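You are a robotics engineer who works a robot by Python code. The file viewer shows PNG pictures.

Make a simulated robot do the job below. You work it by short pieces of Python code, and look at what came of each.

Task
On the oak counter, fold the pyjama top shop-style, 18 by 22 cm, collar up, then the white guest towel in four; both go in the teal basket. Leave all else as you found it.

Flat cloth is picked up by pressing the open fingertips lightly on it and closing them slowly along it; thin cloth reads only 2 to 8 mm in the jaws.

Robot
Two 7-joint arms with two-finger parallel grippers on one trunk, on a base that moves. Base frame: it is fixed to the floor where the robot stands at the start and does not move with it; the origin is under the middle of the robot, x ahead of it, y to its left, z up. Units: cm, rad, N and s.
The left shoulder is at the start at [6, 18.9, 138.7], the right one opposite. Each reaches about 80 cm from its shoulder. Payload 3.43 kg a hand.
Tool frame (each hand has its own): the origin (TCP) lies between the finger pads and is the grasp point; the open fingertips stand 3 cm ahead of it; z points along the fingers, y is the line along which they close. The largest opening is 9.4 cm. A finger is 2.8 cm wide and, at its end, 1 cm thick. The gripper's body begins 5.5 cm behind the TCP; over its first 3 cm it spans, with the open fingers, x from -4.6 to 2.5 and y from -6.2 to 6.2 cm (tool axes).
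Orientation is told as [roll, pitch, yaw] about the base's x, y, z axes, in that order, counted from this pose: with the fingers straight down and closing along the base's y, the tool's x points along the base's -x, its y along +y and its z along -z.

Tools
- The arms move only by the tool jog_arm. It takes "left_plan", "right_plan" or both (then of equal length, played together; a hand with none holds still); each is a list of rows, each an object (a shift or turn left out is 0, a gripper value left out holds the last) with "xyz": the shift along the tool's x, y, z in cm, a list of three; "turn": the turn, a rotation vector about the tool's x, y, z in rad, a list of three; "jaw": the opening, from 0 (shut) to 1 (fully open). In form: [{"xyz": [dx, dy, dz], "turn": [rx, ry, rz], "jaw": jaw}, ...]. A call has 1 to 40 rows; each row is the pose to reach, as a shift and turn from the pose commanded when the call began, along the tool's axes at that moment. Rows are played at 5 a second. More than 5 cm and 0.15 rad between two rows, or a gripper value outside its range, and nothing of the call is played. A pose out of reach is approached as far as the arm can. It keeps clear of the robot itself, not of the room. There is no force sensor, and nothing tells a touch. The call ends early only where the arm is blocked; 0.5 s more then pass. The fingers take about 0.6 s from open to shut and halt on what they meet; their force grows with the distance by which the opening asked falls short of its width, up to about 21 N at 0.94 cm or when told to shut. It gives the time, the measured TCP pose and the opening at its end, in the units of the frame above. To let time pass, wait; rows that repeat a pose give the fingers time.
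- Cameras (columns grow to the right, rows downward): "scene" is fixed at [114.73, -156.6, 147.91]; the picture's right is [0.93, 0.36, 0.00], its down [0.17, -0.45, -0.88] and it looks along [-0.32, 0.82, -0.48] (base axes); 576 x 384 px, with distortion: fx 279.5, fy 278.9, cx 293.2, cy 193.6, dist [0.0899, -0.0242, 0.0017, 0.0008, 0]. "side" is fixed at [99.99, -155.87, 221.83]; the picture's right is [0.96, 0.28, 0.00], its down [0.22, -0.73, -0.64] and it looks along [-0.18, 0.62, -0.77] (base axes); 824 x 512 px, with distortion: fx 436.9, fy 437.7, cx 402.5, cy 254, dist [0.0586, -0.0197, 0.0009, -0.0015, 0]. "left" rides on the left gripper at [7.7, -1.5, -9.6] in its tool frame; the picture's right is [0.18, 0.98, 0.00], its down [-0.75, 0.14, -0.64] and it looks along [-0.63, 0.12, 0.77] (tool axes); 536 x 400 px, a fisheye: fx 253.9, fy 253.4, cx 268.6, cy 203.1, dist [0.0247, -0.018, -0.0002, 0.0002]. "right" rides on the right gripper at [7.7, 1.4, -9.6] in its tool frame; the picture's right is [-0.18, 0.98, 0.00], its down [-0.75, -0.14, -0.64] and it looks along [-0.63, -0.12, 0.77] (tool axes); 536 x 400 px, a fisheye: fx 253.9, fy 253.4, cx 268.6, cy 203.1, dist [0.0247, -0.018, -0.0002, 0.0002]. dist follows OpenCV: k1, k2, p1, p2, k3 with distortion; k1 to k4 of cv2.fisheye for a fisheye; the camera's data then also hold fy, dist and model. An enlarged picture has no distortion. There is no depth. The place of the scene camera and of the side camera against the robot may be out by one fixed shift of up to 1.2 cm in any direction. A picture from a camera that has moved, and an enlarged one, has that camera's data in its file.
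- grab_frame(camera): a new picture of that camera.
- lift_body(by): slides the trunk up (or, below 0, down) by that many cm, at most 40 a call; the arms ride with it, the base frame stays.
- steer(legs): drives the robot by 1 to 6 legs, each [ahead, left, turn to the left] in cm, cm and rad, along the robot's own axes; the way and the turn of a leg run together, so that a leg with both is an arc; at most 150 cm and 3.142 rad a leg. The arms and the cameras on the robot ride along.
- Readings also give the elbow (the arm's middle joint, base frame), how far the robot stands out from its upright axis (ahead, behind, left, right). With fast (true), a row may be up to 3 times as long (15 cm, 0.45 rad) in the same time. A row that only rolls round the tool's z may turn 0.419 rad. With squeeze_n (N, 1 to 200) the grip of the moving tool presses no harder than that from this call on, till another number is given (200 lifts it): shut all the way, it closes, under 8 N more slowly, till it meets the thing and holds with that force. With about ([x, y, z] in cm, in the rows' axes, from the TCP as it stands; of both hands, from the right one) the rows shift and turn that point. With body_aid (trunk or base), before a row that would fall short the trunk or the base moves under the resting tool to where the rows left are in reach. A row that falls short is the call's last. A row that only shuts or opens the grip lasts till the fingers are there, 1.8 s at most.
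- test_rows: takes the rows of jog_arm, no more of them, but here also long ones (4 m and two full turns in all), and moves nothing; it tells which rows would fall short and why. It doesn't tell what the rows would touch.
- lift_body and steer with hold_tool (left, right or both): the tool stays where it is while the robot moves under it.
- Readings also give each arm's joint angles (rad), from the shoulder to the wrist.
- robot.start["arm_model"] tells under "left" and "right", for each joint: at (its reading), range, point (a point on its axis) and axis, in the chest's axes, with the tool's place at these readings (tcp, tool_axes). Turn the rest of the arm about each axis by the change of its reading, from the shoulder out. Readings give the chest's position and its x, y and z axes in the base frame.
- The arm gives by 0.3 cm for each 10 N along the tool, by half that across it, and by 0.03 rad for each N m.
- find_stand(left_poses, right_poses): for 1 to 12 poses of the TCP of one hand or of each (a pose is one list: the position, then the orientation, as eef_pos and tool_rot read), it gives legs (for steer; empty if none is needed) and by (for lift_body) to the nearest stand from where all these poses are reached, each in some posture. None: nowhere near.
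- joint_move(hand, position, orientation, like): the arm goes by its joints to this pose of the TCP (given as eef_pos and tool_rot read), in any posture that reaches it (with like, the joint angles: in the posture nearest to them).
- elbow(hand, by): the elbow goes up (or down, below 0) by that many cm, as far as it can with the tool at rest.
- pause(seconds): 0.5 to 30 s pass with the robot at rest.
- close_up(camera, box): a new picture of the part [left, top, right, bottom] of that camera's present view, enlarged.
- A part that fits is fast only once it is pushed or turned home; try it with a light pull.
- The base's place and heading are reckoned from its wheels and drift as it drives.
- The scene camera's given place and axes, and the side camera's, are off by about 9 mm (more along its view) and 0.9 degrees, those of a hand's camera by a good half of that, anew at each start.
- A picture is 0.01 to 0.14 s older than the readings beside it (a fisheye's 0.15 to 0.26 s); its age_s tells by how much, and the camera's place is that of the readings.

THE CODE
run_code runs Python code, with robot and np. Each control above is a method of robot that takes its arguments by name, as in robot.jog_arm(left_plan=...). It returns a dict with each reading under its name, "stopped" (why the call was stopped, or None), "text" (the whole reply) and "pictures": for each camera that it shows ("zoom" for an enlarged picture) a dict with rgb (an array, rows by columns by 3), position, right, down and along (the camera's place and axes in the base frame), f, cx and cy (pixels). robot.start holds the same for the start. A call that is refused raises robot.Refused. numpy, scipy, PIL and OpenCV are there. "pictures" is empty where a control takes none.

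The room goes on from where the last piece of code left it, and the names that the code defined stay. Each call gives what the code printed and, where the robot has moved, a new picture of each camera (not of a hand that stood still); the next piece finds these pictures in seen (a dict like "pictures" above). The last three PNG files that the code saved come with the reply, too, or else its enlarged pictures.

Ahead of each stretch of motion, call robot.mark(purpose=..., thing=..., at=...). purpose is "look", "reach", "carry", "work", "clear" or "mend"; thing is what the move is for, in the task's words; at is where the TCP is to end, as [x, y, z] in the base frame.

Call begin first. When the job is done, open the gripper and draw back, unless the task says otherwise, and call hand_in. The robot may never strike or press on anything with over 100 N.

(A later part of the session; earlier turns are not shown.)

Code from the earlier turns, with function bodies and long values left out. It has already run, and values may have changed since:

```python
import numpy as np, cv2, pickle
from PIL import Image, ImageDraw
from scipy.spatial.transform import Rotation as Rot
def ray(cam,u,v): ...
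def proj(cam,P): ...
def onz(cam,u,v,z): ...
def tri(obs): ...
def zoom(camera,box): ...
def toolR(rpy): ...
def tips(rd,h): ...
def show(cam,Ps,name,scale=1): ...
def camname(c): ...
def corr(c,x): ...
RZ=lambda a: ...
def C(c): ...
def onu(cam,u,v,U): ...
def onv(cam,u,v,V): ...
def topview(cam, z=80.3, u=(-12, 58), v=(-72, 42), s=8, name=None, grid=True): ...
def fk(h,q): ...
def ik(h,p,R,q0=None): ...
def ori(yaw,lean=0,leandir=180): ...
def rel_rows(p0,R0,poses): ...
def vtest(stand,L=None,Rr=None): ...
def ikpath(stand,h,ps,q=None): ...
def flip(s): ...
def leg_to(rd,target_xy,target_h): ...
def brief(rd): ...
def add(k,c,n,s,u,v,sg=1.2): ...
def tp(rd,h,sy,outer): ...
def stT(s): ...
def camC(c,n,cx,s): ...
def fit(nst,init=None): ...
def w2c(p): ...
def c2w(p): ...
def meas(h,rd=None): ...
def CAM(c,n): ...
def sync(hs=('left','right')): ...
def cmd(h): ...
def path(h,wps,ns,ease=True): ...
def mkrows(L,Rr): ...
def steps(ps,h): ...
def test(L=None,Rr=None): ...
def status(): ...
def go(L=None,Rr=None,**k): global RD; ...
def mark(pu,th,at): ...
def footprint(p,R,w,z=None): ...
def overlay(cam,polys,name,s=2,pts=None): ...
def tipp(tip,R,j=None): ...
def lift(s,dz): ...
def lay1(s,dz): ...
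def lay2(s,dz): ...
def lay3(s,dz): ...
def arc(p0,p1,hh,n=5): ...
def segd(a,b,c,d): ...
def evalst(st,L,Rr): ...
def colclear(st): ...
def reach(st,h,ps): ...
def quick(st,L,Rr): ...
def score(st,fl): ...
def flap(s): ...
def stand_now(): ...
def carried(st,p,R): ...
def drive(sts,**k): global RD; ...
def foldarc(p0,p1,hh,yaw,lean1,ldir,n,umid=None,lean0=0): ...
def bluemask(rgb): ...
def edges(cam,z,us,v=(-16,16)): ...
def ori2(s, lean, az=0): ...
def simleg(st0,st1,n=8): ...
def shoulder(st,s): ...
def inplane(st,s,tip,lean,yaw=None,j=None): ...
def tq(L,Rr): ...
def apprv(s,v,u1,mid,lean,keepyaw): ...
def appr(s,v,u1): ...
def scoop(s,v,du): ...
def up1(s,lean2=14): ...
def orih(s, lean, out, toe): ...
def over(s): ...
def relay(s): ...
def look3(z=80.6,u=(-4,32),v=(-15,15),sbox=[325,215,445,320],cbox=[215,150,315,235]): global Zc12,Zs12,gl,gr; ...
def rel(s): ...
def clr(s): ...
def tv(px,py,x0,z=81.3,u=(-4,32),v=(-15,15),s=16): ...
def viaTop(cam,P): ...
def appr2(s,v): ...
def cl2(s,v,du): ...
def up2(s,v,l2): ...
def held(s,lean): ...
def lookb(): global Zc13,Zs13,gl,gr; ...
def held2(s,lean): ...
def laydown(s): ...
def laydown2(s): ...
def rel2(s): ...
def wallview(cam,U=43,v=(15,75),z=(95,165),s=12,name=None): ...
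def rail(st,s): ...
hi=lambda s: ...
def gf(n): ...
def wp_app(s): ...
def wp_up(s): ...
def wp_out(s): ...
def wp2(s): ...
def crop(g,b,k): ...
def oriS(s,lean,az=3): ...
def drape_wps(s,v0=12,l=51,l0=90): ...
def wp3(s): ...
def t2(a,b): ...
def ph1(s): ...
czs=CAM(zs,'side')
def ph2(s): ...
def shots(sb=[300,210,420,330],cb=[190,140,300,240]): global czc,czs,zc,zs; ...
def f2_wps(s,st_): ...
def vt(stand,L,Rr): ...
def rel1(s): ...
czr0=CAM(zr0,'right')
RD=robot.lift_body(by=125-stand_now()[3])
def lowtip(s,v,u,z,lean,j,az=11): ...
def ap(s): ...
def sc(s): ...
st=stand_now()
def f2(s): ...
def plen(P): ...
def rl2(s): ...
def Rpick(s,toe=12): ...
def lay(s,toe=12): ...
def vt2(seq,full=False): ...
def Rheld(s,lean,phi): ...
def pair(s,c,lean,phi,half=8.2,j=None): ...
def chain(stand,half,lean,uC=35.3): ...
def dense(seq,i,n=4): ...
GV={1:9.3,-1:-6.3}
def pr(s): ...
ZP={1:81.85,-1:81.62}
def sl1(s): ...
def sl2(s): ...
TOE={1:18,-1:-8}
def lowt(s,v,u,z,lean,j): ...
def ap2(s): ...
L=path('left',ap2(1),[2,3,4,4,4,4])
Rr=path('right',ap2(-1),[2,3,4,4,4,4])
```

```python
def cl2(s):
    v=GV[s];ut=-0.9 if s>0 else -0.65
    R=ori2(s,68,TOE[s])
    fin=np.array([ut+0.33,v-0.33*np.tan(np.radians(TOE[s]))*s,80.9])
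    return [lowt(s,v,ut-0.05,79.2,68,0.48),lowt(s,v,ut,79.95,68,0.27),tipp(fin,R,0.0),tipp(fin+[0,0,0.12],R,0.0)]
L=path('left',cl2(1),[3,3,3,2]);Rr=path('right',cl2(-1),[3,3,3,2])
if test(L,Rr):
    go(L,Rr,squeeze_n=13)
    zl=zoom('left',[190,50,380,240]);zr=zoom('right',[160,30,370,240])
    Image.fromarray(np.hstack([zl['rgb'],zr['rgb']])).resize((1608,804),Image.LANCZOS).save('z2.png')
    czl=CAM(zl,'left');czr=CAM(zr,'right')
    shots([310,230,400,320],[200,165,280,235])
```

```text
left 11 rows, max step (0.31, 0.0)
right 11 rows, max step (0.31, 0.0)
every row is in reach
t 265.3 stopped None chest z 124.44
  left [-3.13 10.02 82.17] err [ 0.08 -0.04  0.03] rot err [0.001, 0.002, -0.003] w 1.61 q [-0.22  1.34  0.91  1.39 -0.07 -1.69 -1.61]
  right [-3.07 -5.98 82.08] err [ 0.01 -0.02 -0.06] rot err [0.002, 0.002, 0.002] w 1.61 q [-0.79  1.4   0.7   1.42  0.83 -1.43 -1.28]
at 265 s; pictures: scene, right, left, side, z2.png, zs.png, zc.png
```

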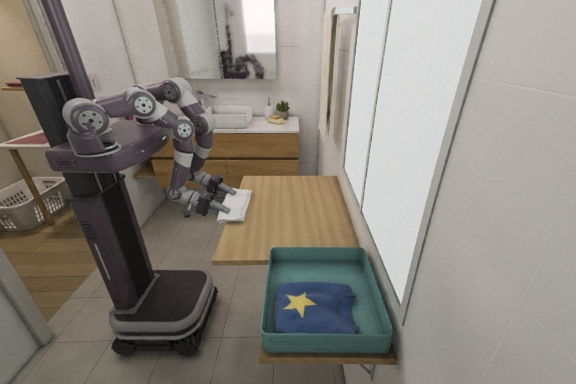

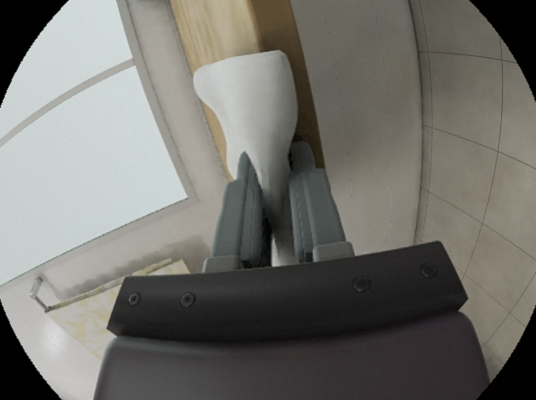

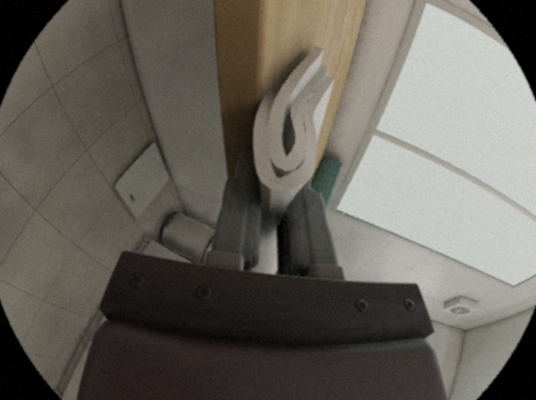

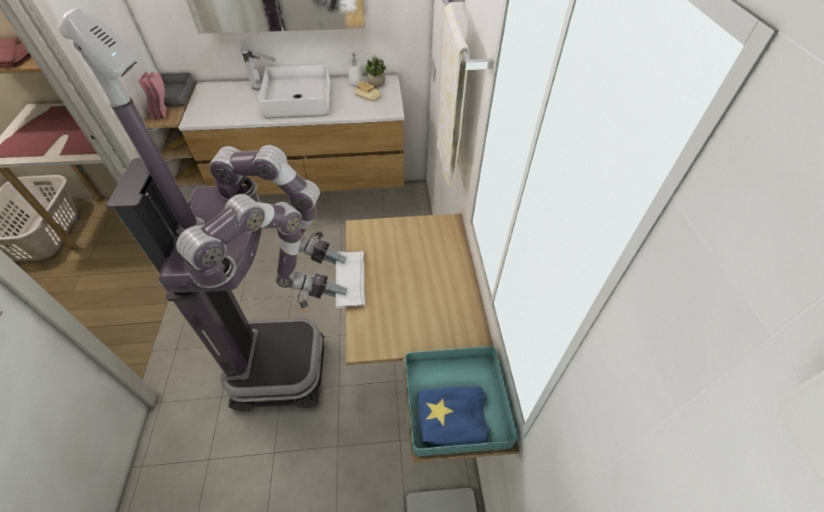

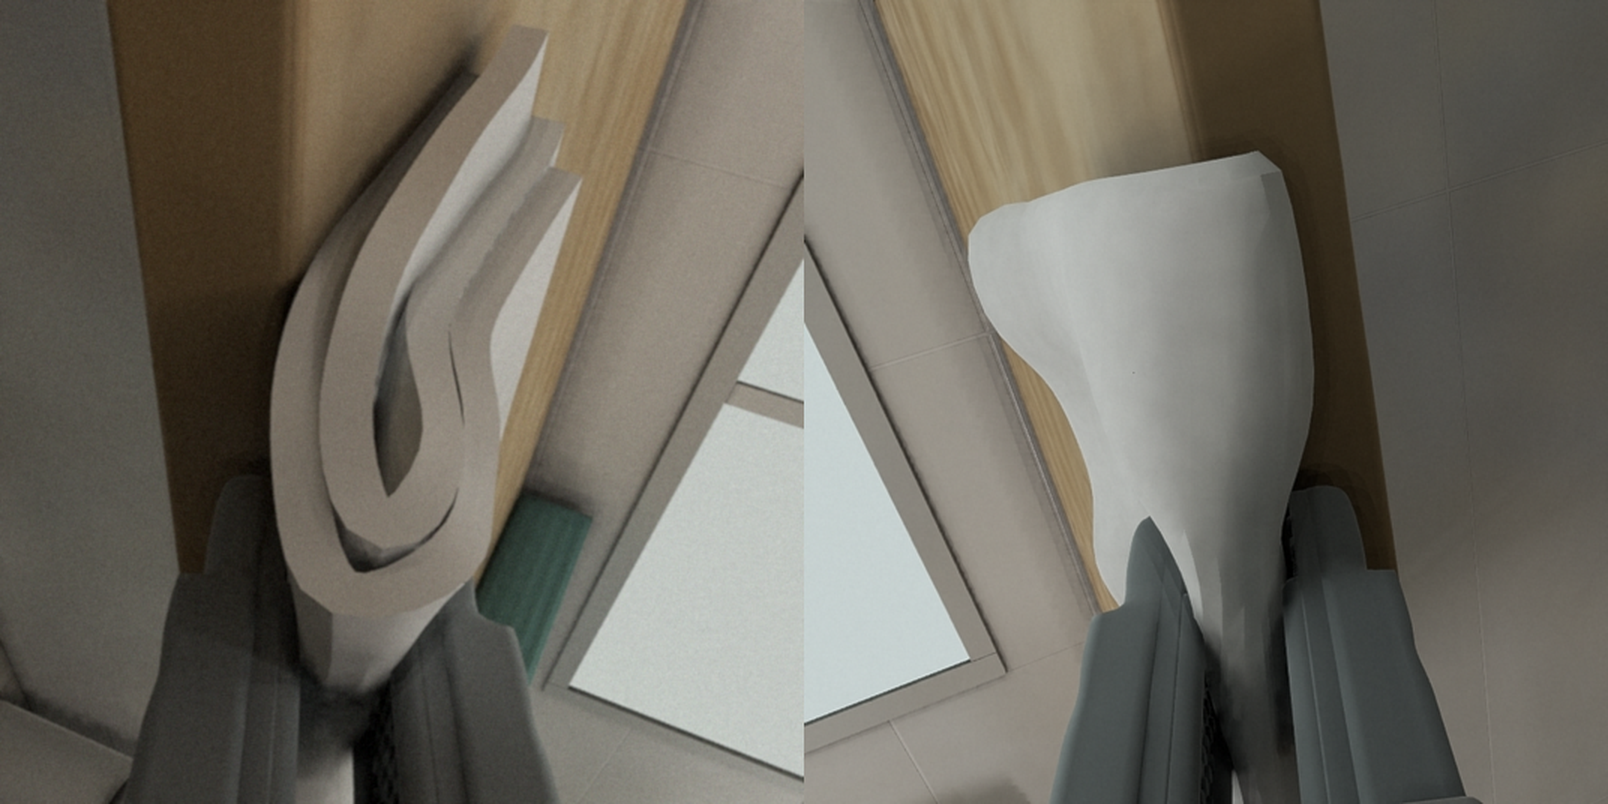

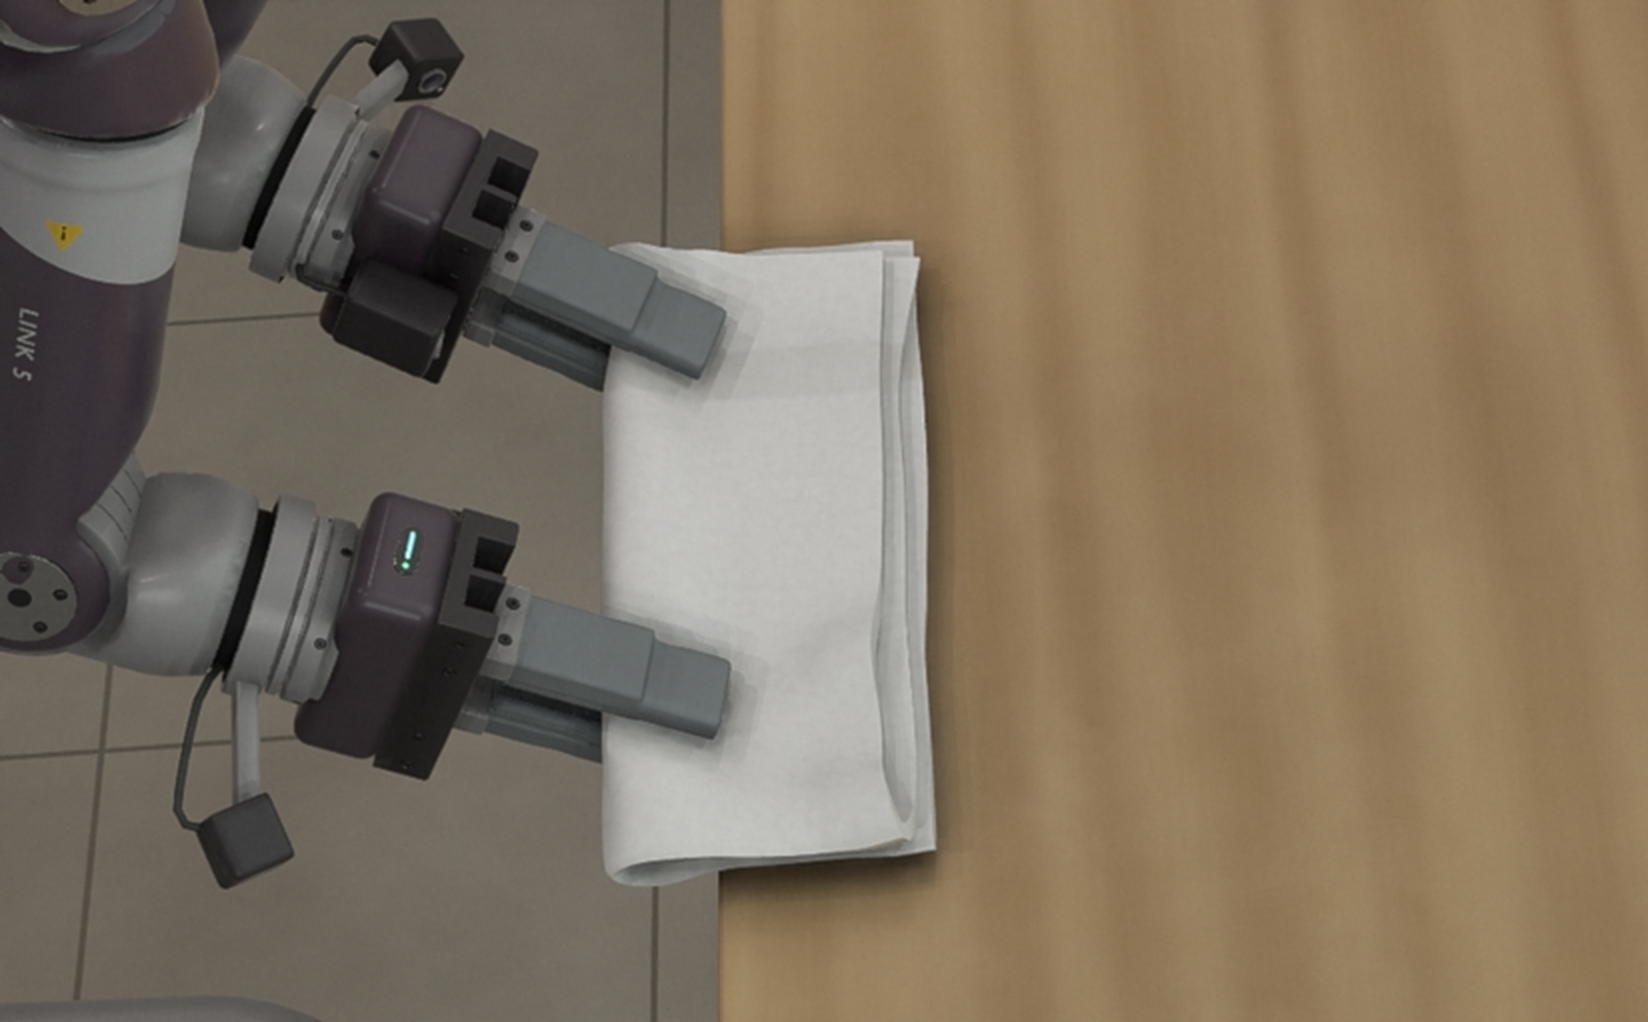

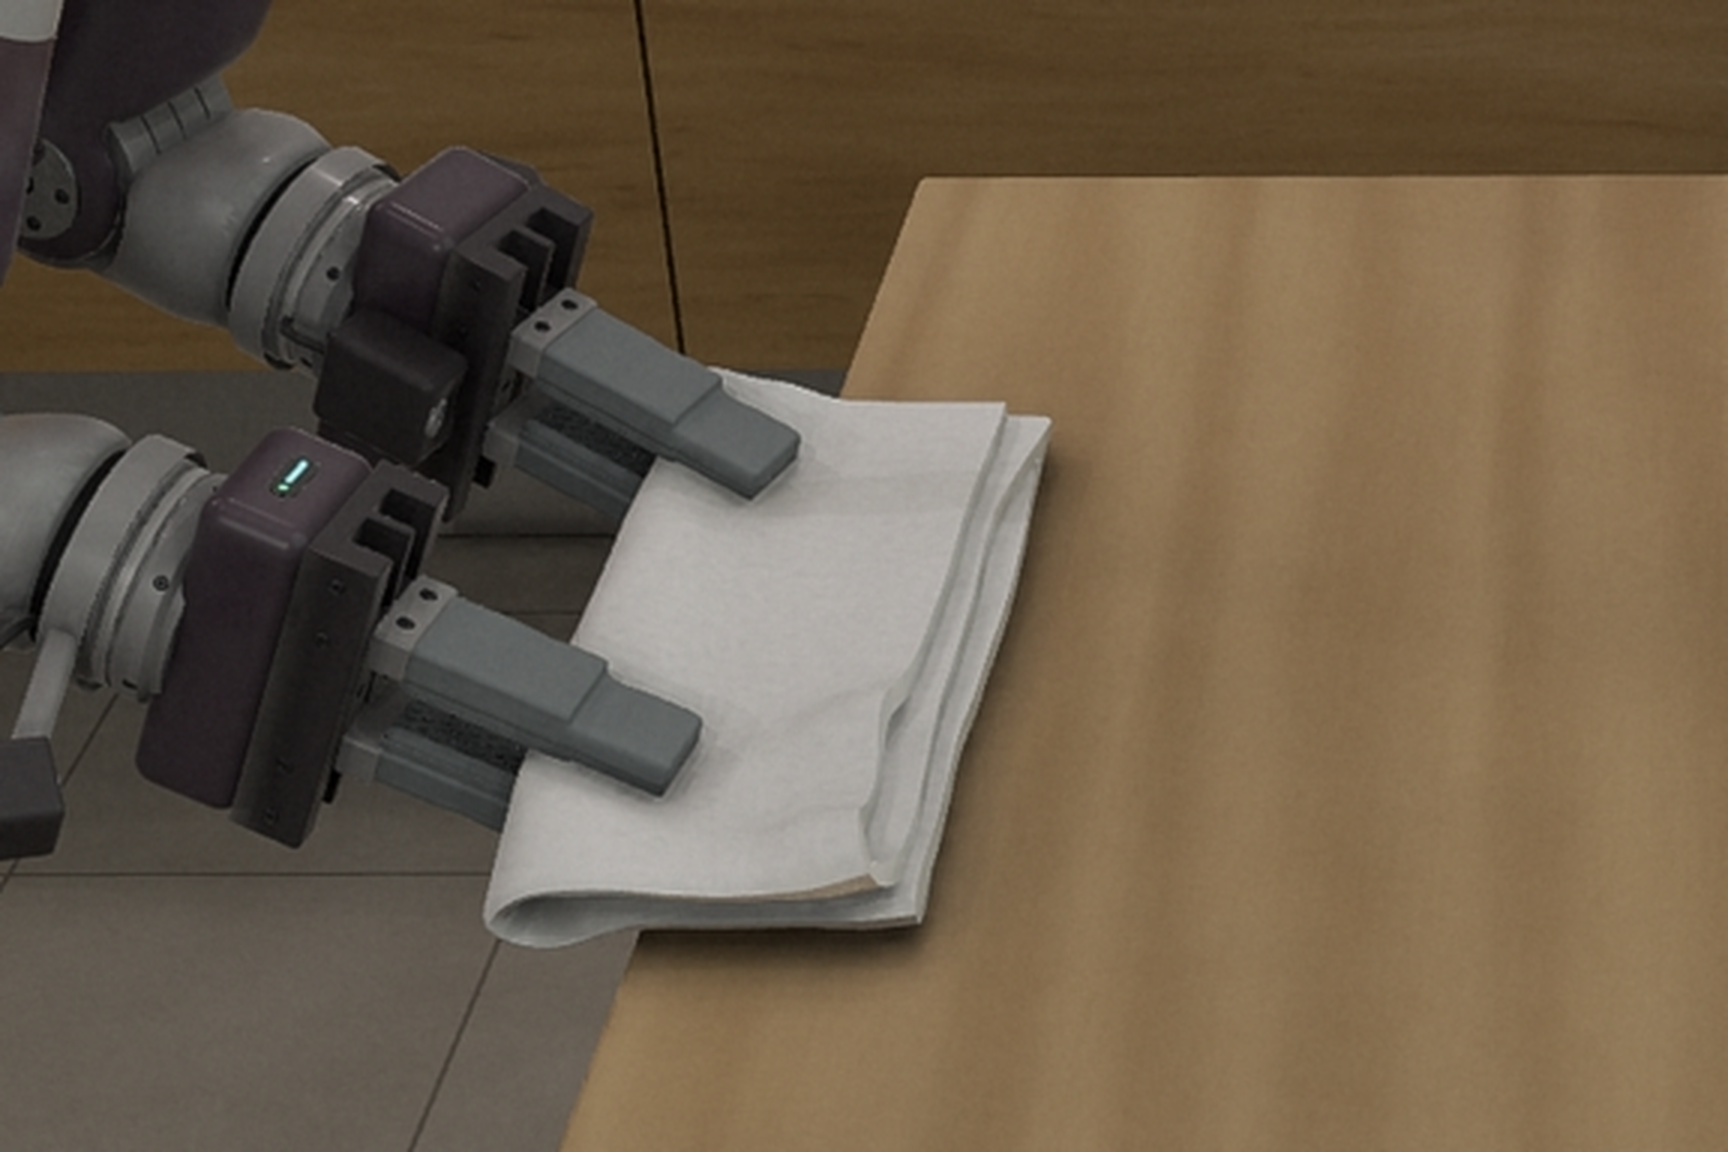

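```python
zb=zoom('side',[205,300,345,425]);czb=CAM(zb,'side');zb2=zoom('scene',[95,255,235,365]);czb2=CAM(zb2,'scene')
Image.fromarray(zb['rgb']).save('zb.png');Image.fromarray(zb2['rgb']).resize((1152,768),Image.BICUBIC).save('zb2.png')
a=topview(CAM(gf('side'),'side'),z=0,u=(-70,55),v=(-125,-20),s=6,name='floor.png')
print(stand_now())
```

```text
[-42.33   0.7   -1.79 124.44]
at 265 s; pictures: zb.png, zb2.png, floor.png
```

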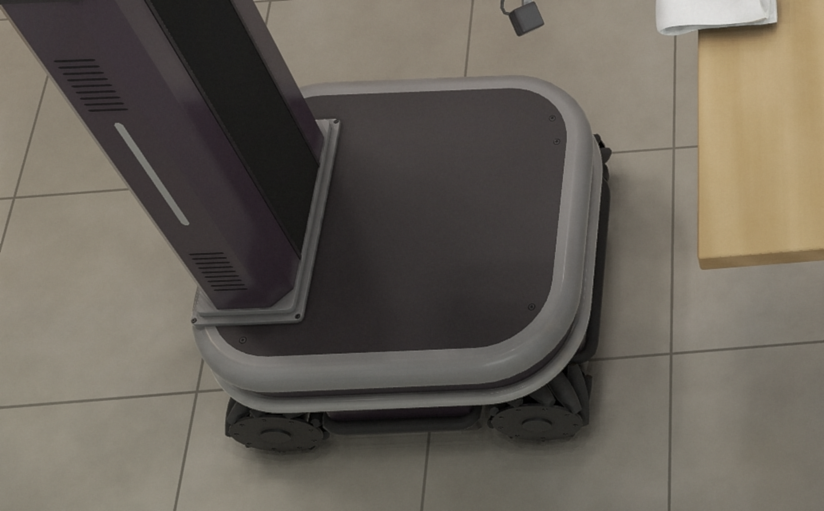

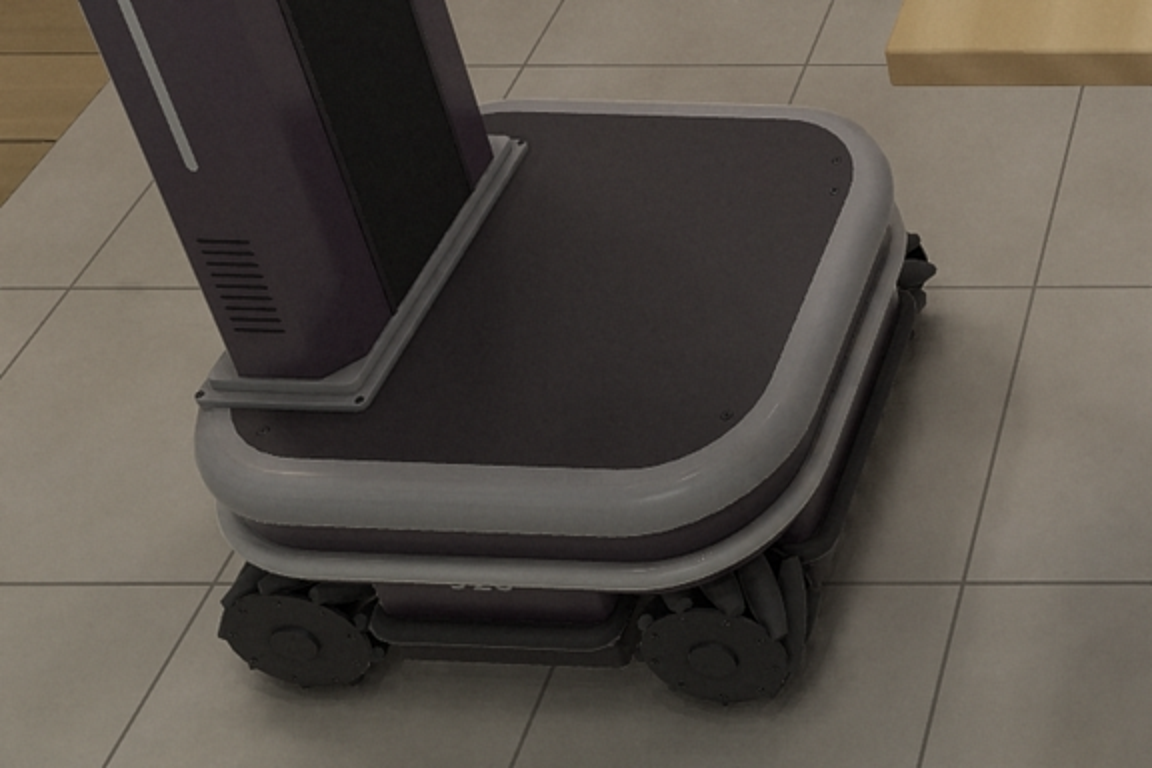

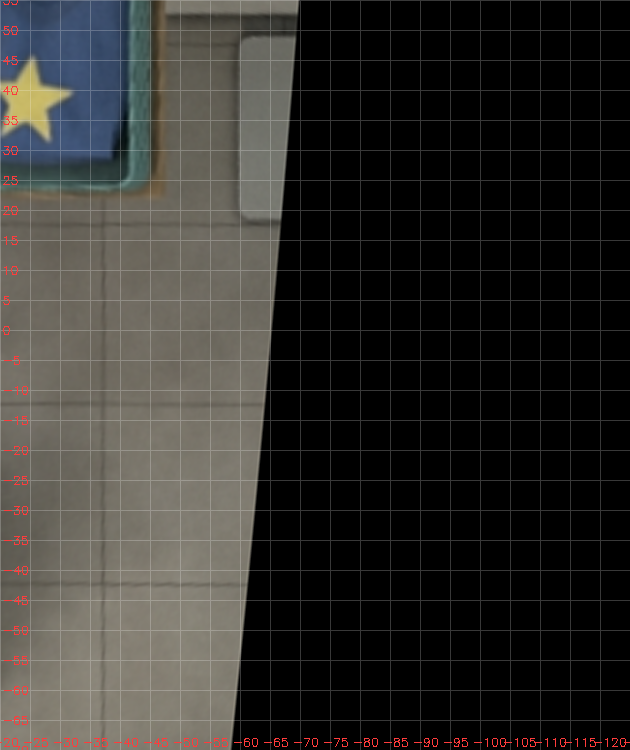

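```python
st=stand_now()
P0={s:cmd(h) for h,s in(('left',1),('right',-1))}
T0={s:P0[s][0]+3*P0[s][1][:,2] for s in P0};c0=(T0[1]+T0[-1])/2;print(T0,c0)
def pair(s,c,lean,phi,tw=0,j=None):
    """tw: 0..1 twist of both hands in the cloth's plane to a common 12 deg"""
    Q=RZ(np.radians(phi))@Rot.from_rotvec([0,np.radians(68-lean),0]).as_matrix()
    R=ori2(s,68,TOE[s]+tw*(12*s-TOE[s]))
    return tipp(np.array(c,float)+Q@(T0[s]-c0),Q@R,j)
def boxpts(p,R):
    B=[[x,y,z] for x in(-4.6,2.5) for y in(-6.2,6.2) for z in(-5.5,-8.5)]
    return np.array(B)@R.T+p
def campts(s,p,R): return np.array([[7.7+a,-1.45*s+b,-9.6+c] for a in(-2,2) for b in(-2,2) for c in(-2.5,1)])@R.T+p
for s in(1,-1):
    p,R,_=pair(s,[34.5,-44.6,82.6],40,90,1)
    print(s,'tip',(p+3*R[:,2]).round(1));print(boxpts(p,R).round(1));c=campts(s,p,R);print('cam',c.min(0).round(1),c.max(0).round(1))
BS=(-19,-68,25,st[3])
def chain(stand,lean,uC=34.5):
    seq=[]
    both=lambda S,f:seq.append((S,f(1),f(-1)))
    both(st,lambda s:pair(s,[0.3,1.4,85],60,0))
    both(st,lambda s:pair(s,[5,1.4,95],52,4))
    both(st,lambda s:pair(s,[9,1.4,99],52,30,0.5))
    both(stand,lambda s:pair(s,[uC-4,-41,99],48,90,1))
    both(stand,lambda s:pair(s,[uC,-40.5,89],lean,90,1))
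    both(stand,lambda s:pair(s,[uC,-44.7,82.6],lean,90,1))
    both(stand,lambda s:pair(s,[uC,-48.5,87.5],lean,90,1))
    return seq
for stand in [BS,(-19,-72,28,st[3]),(-17,-66,22,st[3]),(-21,-70,27,st[3])]:
    print(stand,vt2(chain(stand,40)))
topview(czr0,z=0,u=(-70,55),v=(-150,-20),s=5,name='floor.png');
```

```text
{1: array([-0.57,  9.19, 81.02]), -1: array([-0.32, -6.35, 81.02])} [-0.44  1.42 81.02]
1 tip [ 26.7 -44.7  82.7]
[[ 29.1 -55.6  85.5]
 [ 28.5 -57.4  87.8]
 [ 30.1 -46.2  93.5]
 [ 29.5 -48.   95.8]
 [ 22.2 -54.3  84.8]
 [ 21.6 -56.1  87.1]
 [ 23.1 -44.9  92.9]
 [ 22.6 -46.7  95.1]]
cam [ 14.1 -55.7  88.3] [ 19.  -49.8  93.9]
-1 tip [ 42.3 -44.5  82.5]
[[ 36.6 -44.3  92.5]
 [ 36.  -46.1  94.8]
 [ 35.6 -53.7  84.5]
 [ 35.1 -55.5  86.8]
 [ 43.6 -45.6  93.2]
 [ 43.  -47.4  95.5]
 [ 42.6 -55.   85.2]
 [ 42.  -56.8  87.5]]
cam [ 44.7 -58.3  89.6] [ 49.6 -52.4  95.3]
(-19, -68, 25, np.float64(124.44)) every row is in reach
(-19, -72, 28, np.float64(124.44)) every row is in reach
(-17, -66, 22, np.float64(124.44)) every row is in reach
(-21, -70, 27, np.float64(124.44)) every row is in reach
at 265 s; pictures: scene, side, floor.png
```

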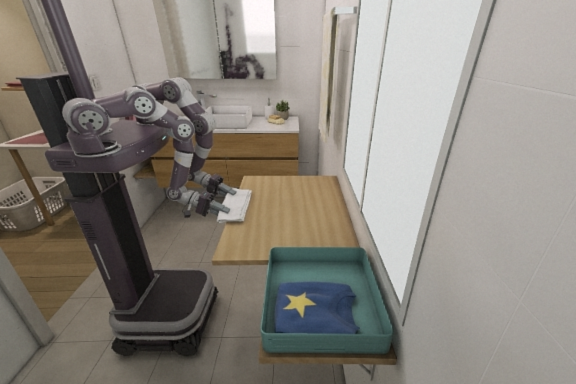

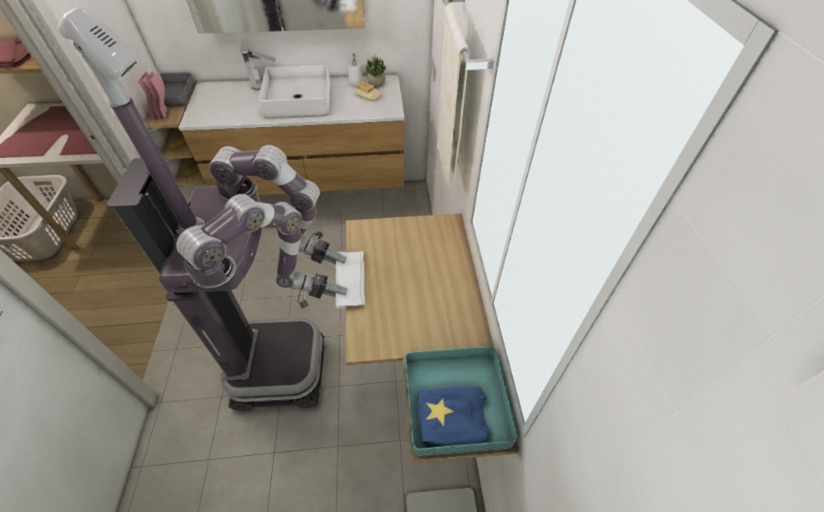

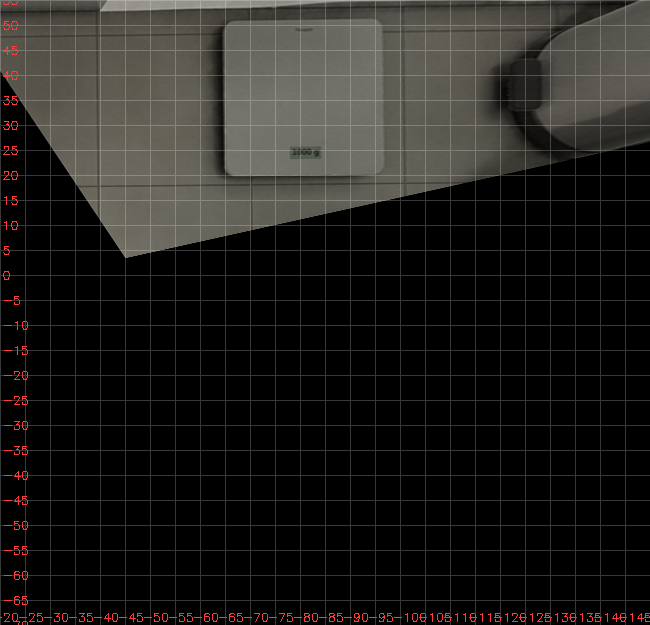

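```python
BS=(-19,-69,25,st[3])
def lift(s):
    p,R,_=pair(s,[29.5,-42,100],46,90,1)
    p2,R2=carried(BS,p,R)
    return [pair(s,[0.2,1.4,84.6],61,0),pair(s,[2.8,1.4,90.2],53,0),pair(s,[6.5,2,96.5],50,15,0.3),pair(s,[10,3,99.5],49,40,0.7),(p2,R2,None)]
L=path('left',lift(1),[4,4,4,5,5]);Rr=path('right',lift(-1),[4,4,4,5,5])
print([round(float(np.linalg.norm((a[0]+3*a[1][:,2])-(b[0]+3*b[1][:,2]))),2) for a,b in zip(L,Rr)])
print(L[-1][0],Rr[-1][0])
ok=test(L,Rr)
for h,ps in(('left',L),('right',Rr)):
    for o in ikpath(st,h,ps,np.array(RD[h+'_joint angles']))[1::4]: print(h,np.round(o[0],2),np.round(o[1],3))
for p in simleg(st,BS,8):
    Q=RZ(np.radians(p[2]));cs=[Q@[x,y,0]+[p[0],p[1],0] for x,y in[(25,-27),(25,27)]]
    print(np.round(p,1),round(colclear(p),1),np.round(cs,0)[:,:2].tolist())
```

```text
[15.54, 15.54, 15.54, 15.54, 15.54, 15.54, 15.54, 15.54, 15.53, 15.49, 15.49, 15.54, 15.56, 15.52, 15.48, 15.48, 15.54, 15.55, 15.5, 15.48, 15.51, 15.54]
[  4.68   4.73 102.11] [ 18.65  -2.07 102.01]
left 22 rows, max step (1.89, 0.095)
right 22 rows, max step (2.36, 0.082)
every row is in reach
left [-0.2   1.25  0.92  1.49 -0.09 -1.65 -1.6 ] 0.0
left [-0.16  0.98  0.88  1.74 -0.13 -1.45 -1.57] 0.0
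left [-0.24  0.7   0.76  1.96  0.04 -1.19 -1.45] 0.0
left [-0.46  0.57  0.63  2.04  0.57 -0.96 -1.4 ] 0.0
left [-0.62  0.65  0.43  1.95  1.24 -0.81 -1.61] 0.0
left [-0.67  0.82  0.23  1.73  1.87 -0.86 -1.95] 0.0
right [-0.79  1.3   0.7   1.51  0.81 -1.37 -1.29] 0.0
right [-0.7   1.04  0.68  1.73  0.72 -1.22 -1.36] 0.0
right [-0.53  0.79  0.59  1.9   0.5  -1.01 -1.55] 0.0
right [-0.33  0.69  0.47  1.87  0.08 -0.77 -1.65] 0.0
right [-0.21  0.79  0.32  1.72 -0.52 -0.56 -1.45] 0.0
right [-0.14  1.01  0.07  1.52 -1.34 -0.52 -0.91] 0.0
[-42.3  -0.   -1.5 124.4] 51.0 [[-18.0, -28.0], [-17.0, 26.0]]
[-40.9 -10.4   2.3 124.4] 49.5 [[-15.0, -36.0], [-17.0, 18.0]]
[-38.9 -20.7   6.1 124.4] 46.7 [[-11.0, -45.0], [-17.0, 9.0]]
[-36.2 -30.9   9.8 124.4] 44.0 [[-7.0, -53.0], [-16.0, 0.0]]
[-32.9 -40.8  13.6 124.4] 42.4 [[-2.0, -61.0], [-15.0, -9.0]]
[-28.9 -50.5  17.4 124.4] 41.2 [[3.0, -69.0], [-13.0, -17.0]]
[-24.2 -59.9  21.2 124.4] 40.8 [[9.0, -76.0], [-11.0, -26.0]]
[-19.  -69.   25.  124.4] 42.3 [[15.0, -83.0], [-8.0, -34.0]]
at 265 s; pictures: scene, side
```

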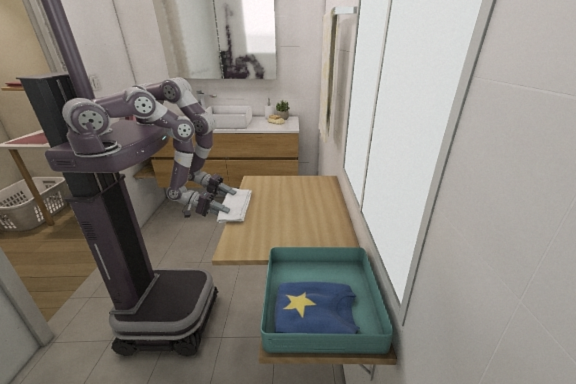

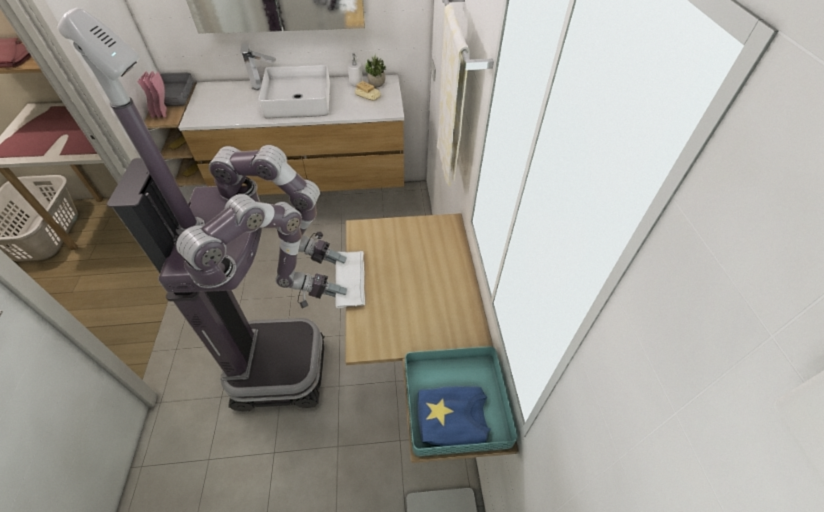

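```python
mark('carry','white guest towel',[34.2,-46.3,85.2])
go(L,Rr)
shots([320,200,430,310],[200,120,310,230])
```

```text
t 270.3 stopped None chest z 124.79
  left [  4.75   4.41 102.09] err [ 0.07 -0.31 -0.02] rot err [0.004, -0.003, -0.001] w 1.5 q [-0.68  0.85  0.2   1.72  1.87 -0.87 -1.95]
  right [ 18.59  -2.26 101.97] err [-0.06 -0.19 -0.04] rot err [0.0, 0.001, 0.003] w 1.44 q [-0.13  0.99  0.1   1.51 -1.34 -0.52 -0.93]
at 270 s; pictures: scene, right, left, side, zs.png, zc.png
```

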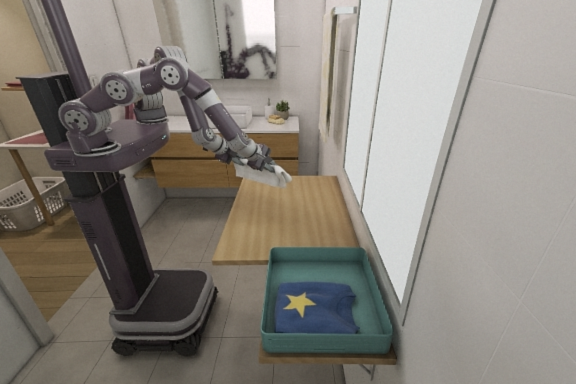

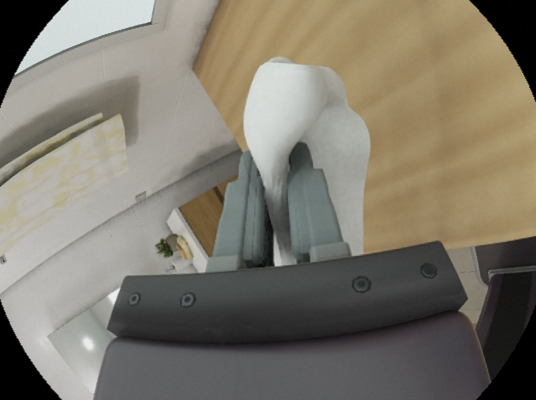

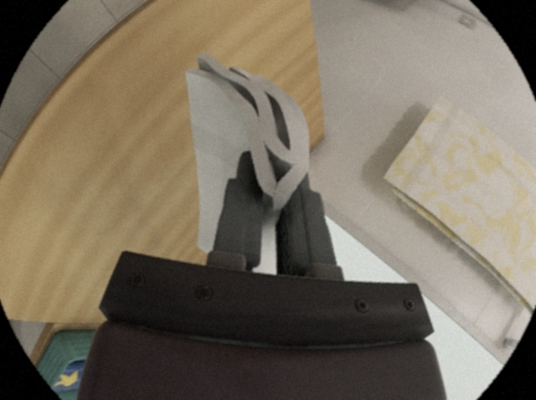

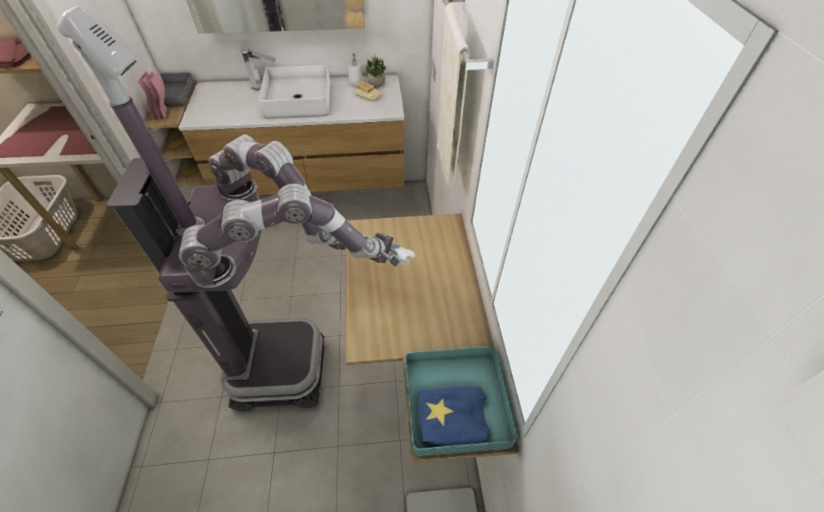

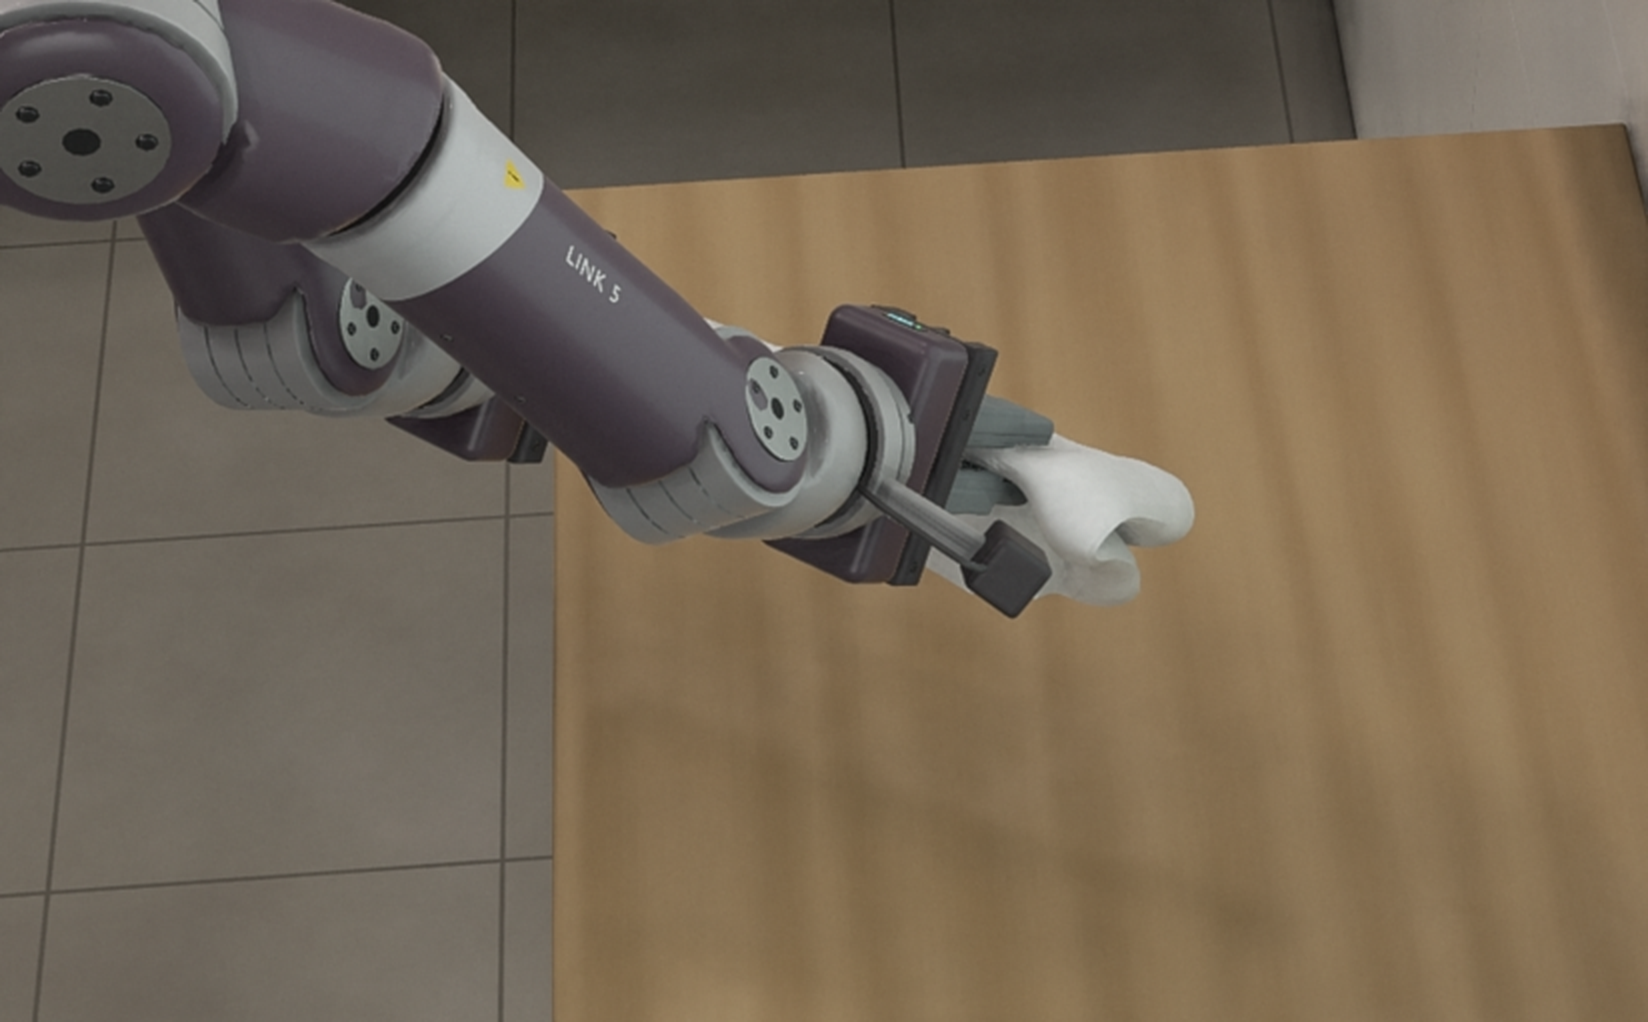

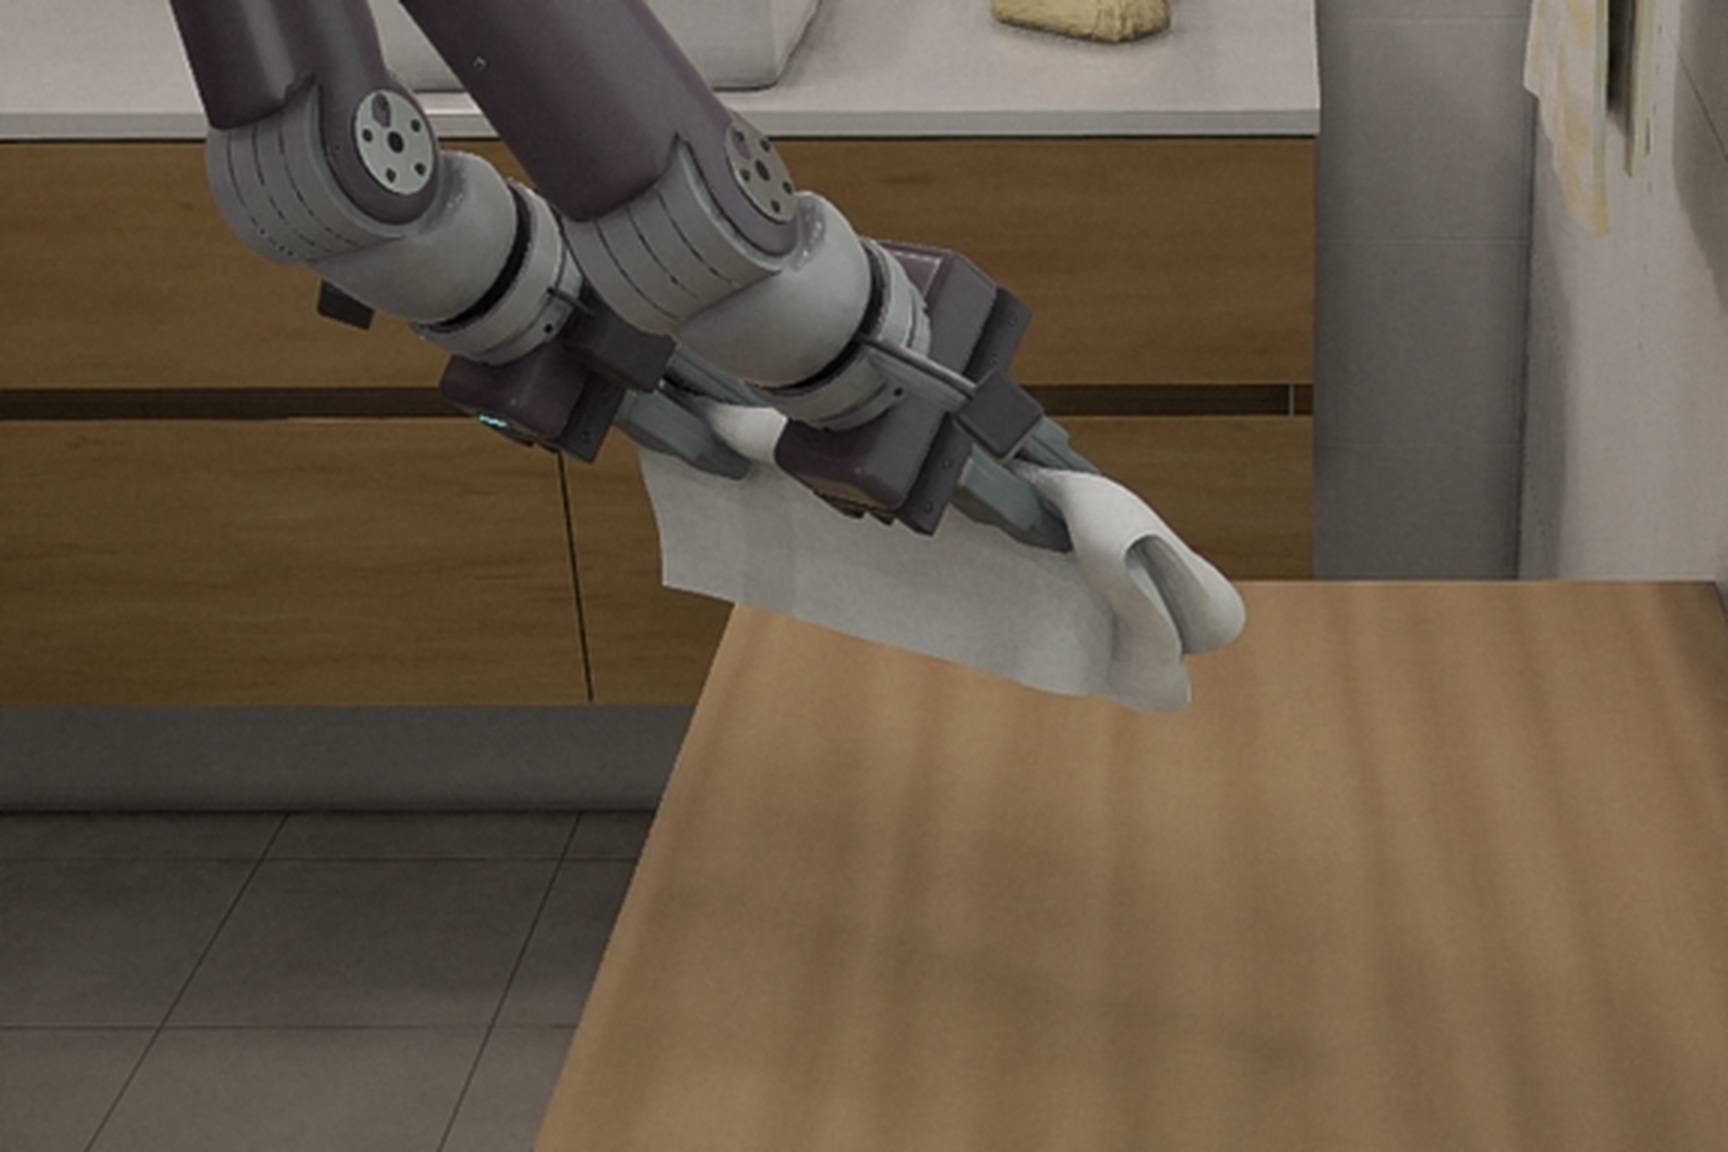

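```python
drive([BS]);print(RD['stopped'])
sync();st=stand_now()
shots([370,270,545,470],[235,170,410,370])
gl=gf('left');gr=gf('right')
for h in('left','right'):
    p,R=meas(h);print(h,(p+3*R[:,2]).round(2))
```

```text
legs [[  8.92 -73.64   0.47]] stand [-19.1  -69.26  24.62 124.79]
t 274.6 stopped None chest z 124.79
  left [ 21.92 -44.99 102.1 ] err [ 0.71 -0.25 -0.01] rot err [0.004, -0.001, -0.004] w 1.47 q [-0.68  0.85  0.2   1.72  1.87 -0.87 -1.95]
  right [ 37.34 -44.86 102.01] err [ 0.59 -0.25 -0.  ] rot err [-0.001, 0.001, 0.0] w 1.36 q [-0.13  0.99  0.1   1.51 -1.35 -0.52 -0.92]
None
left [ 22.53 -42.88 100.05]
right [ 37.93 -42.77  99.95]
at 275 s; pictures: scene, right, left, side, zs.png, zc.png
```

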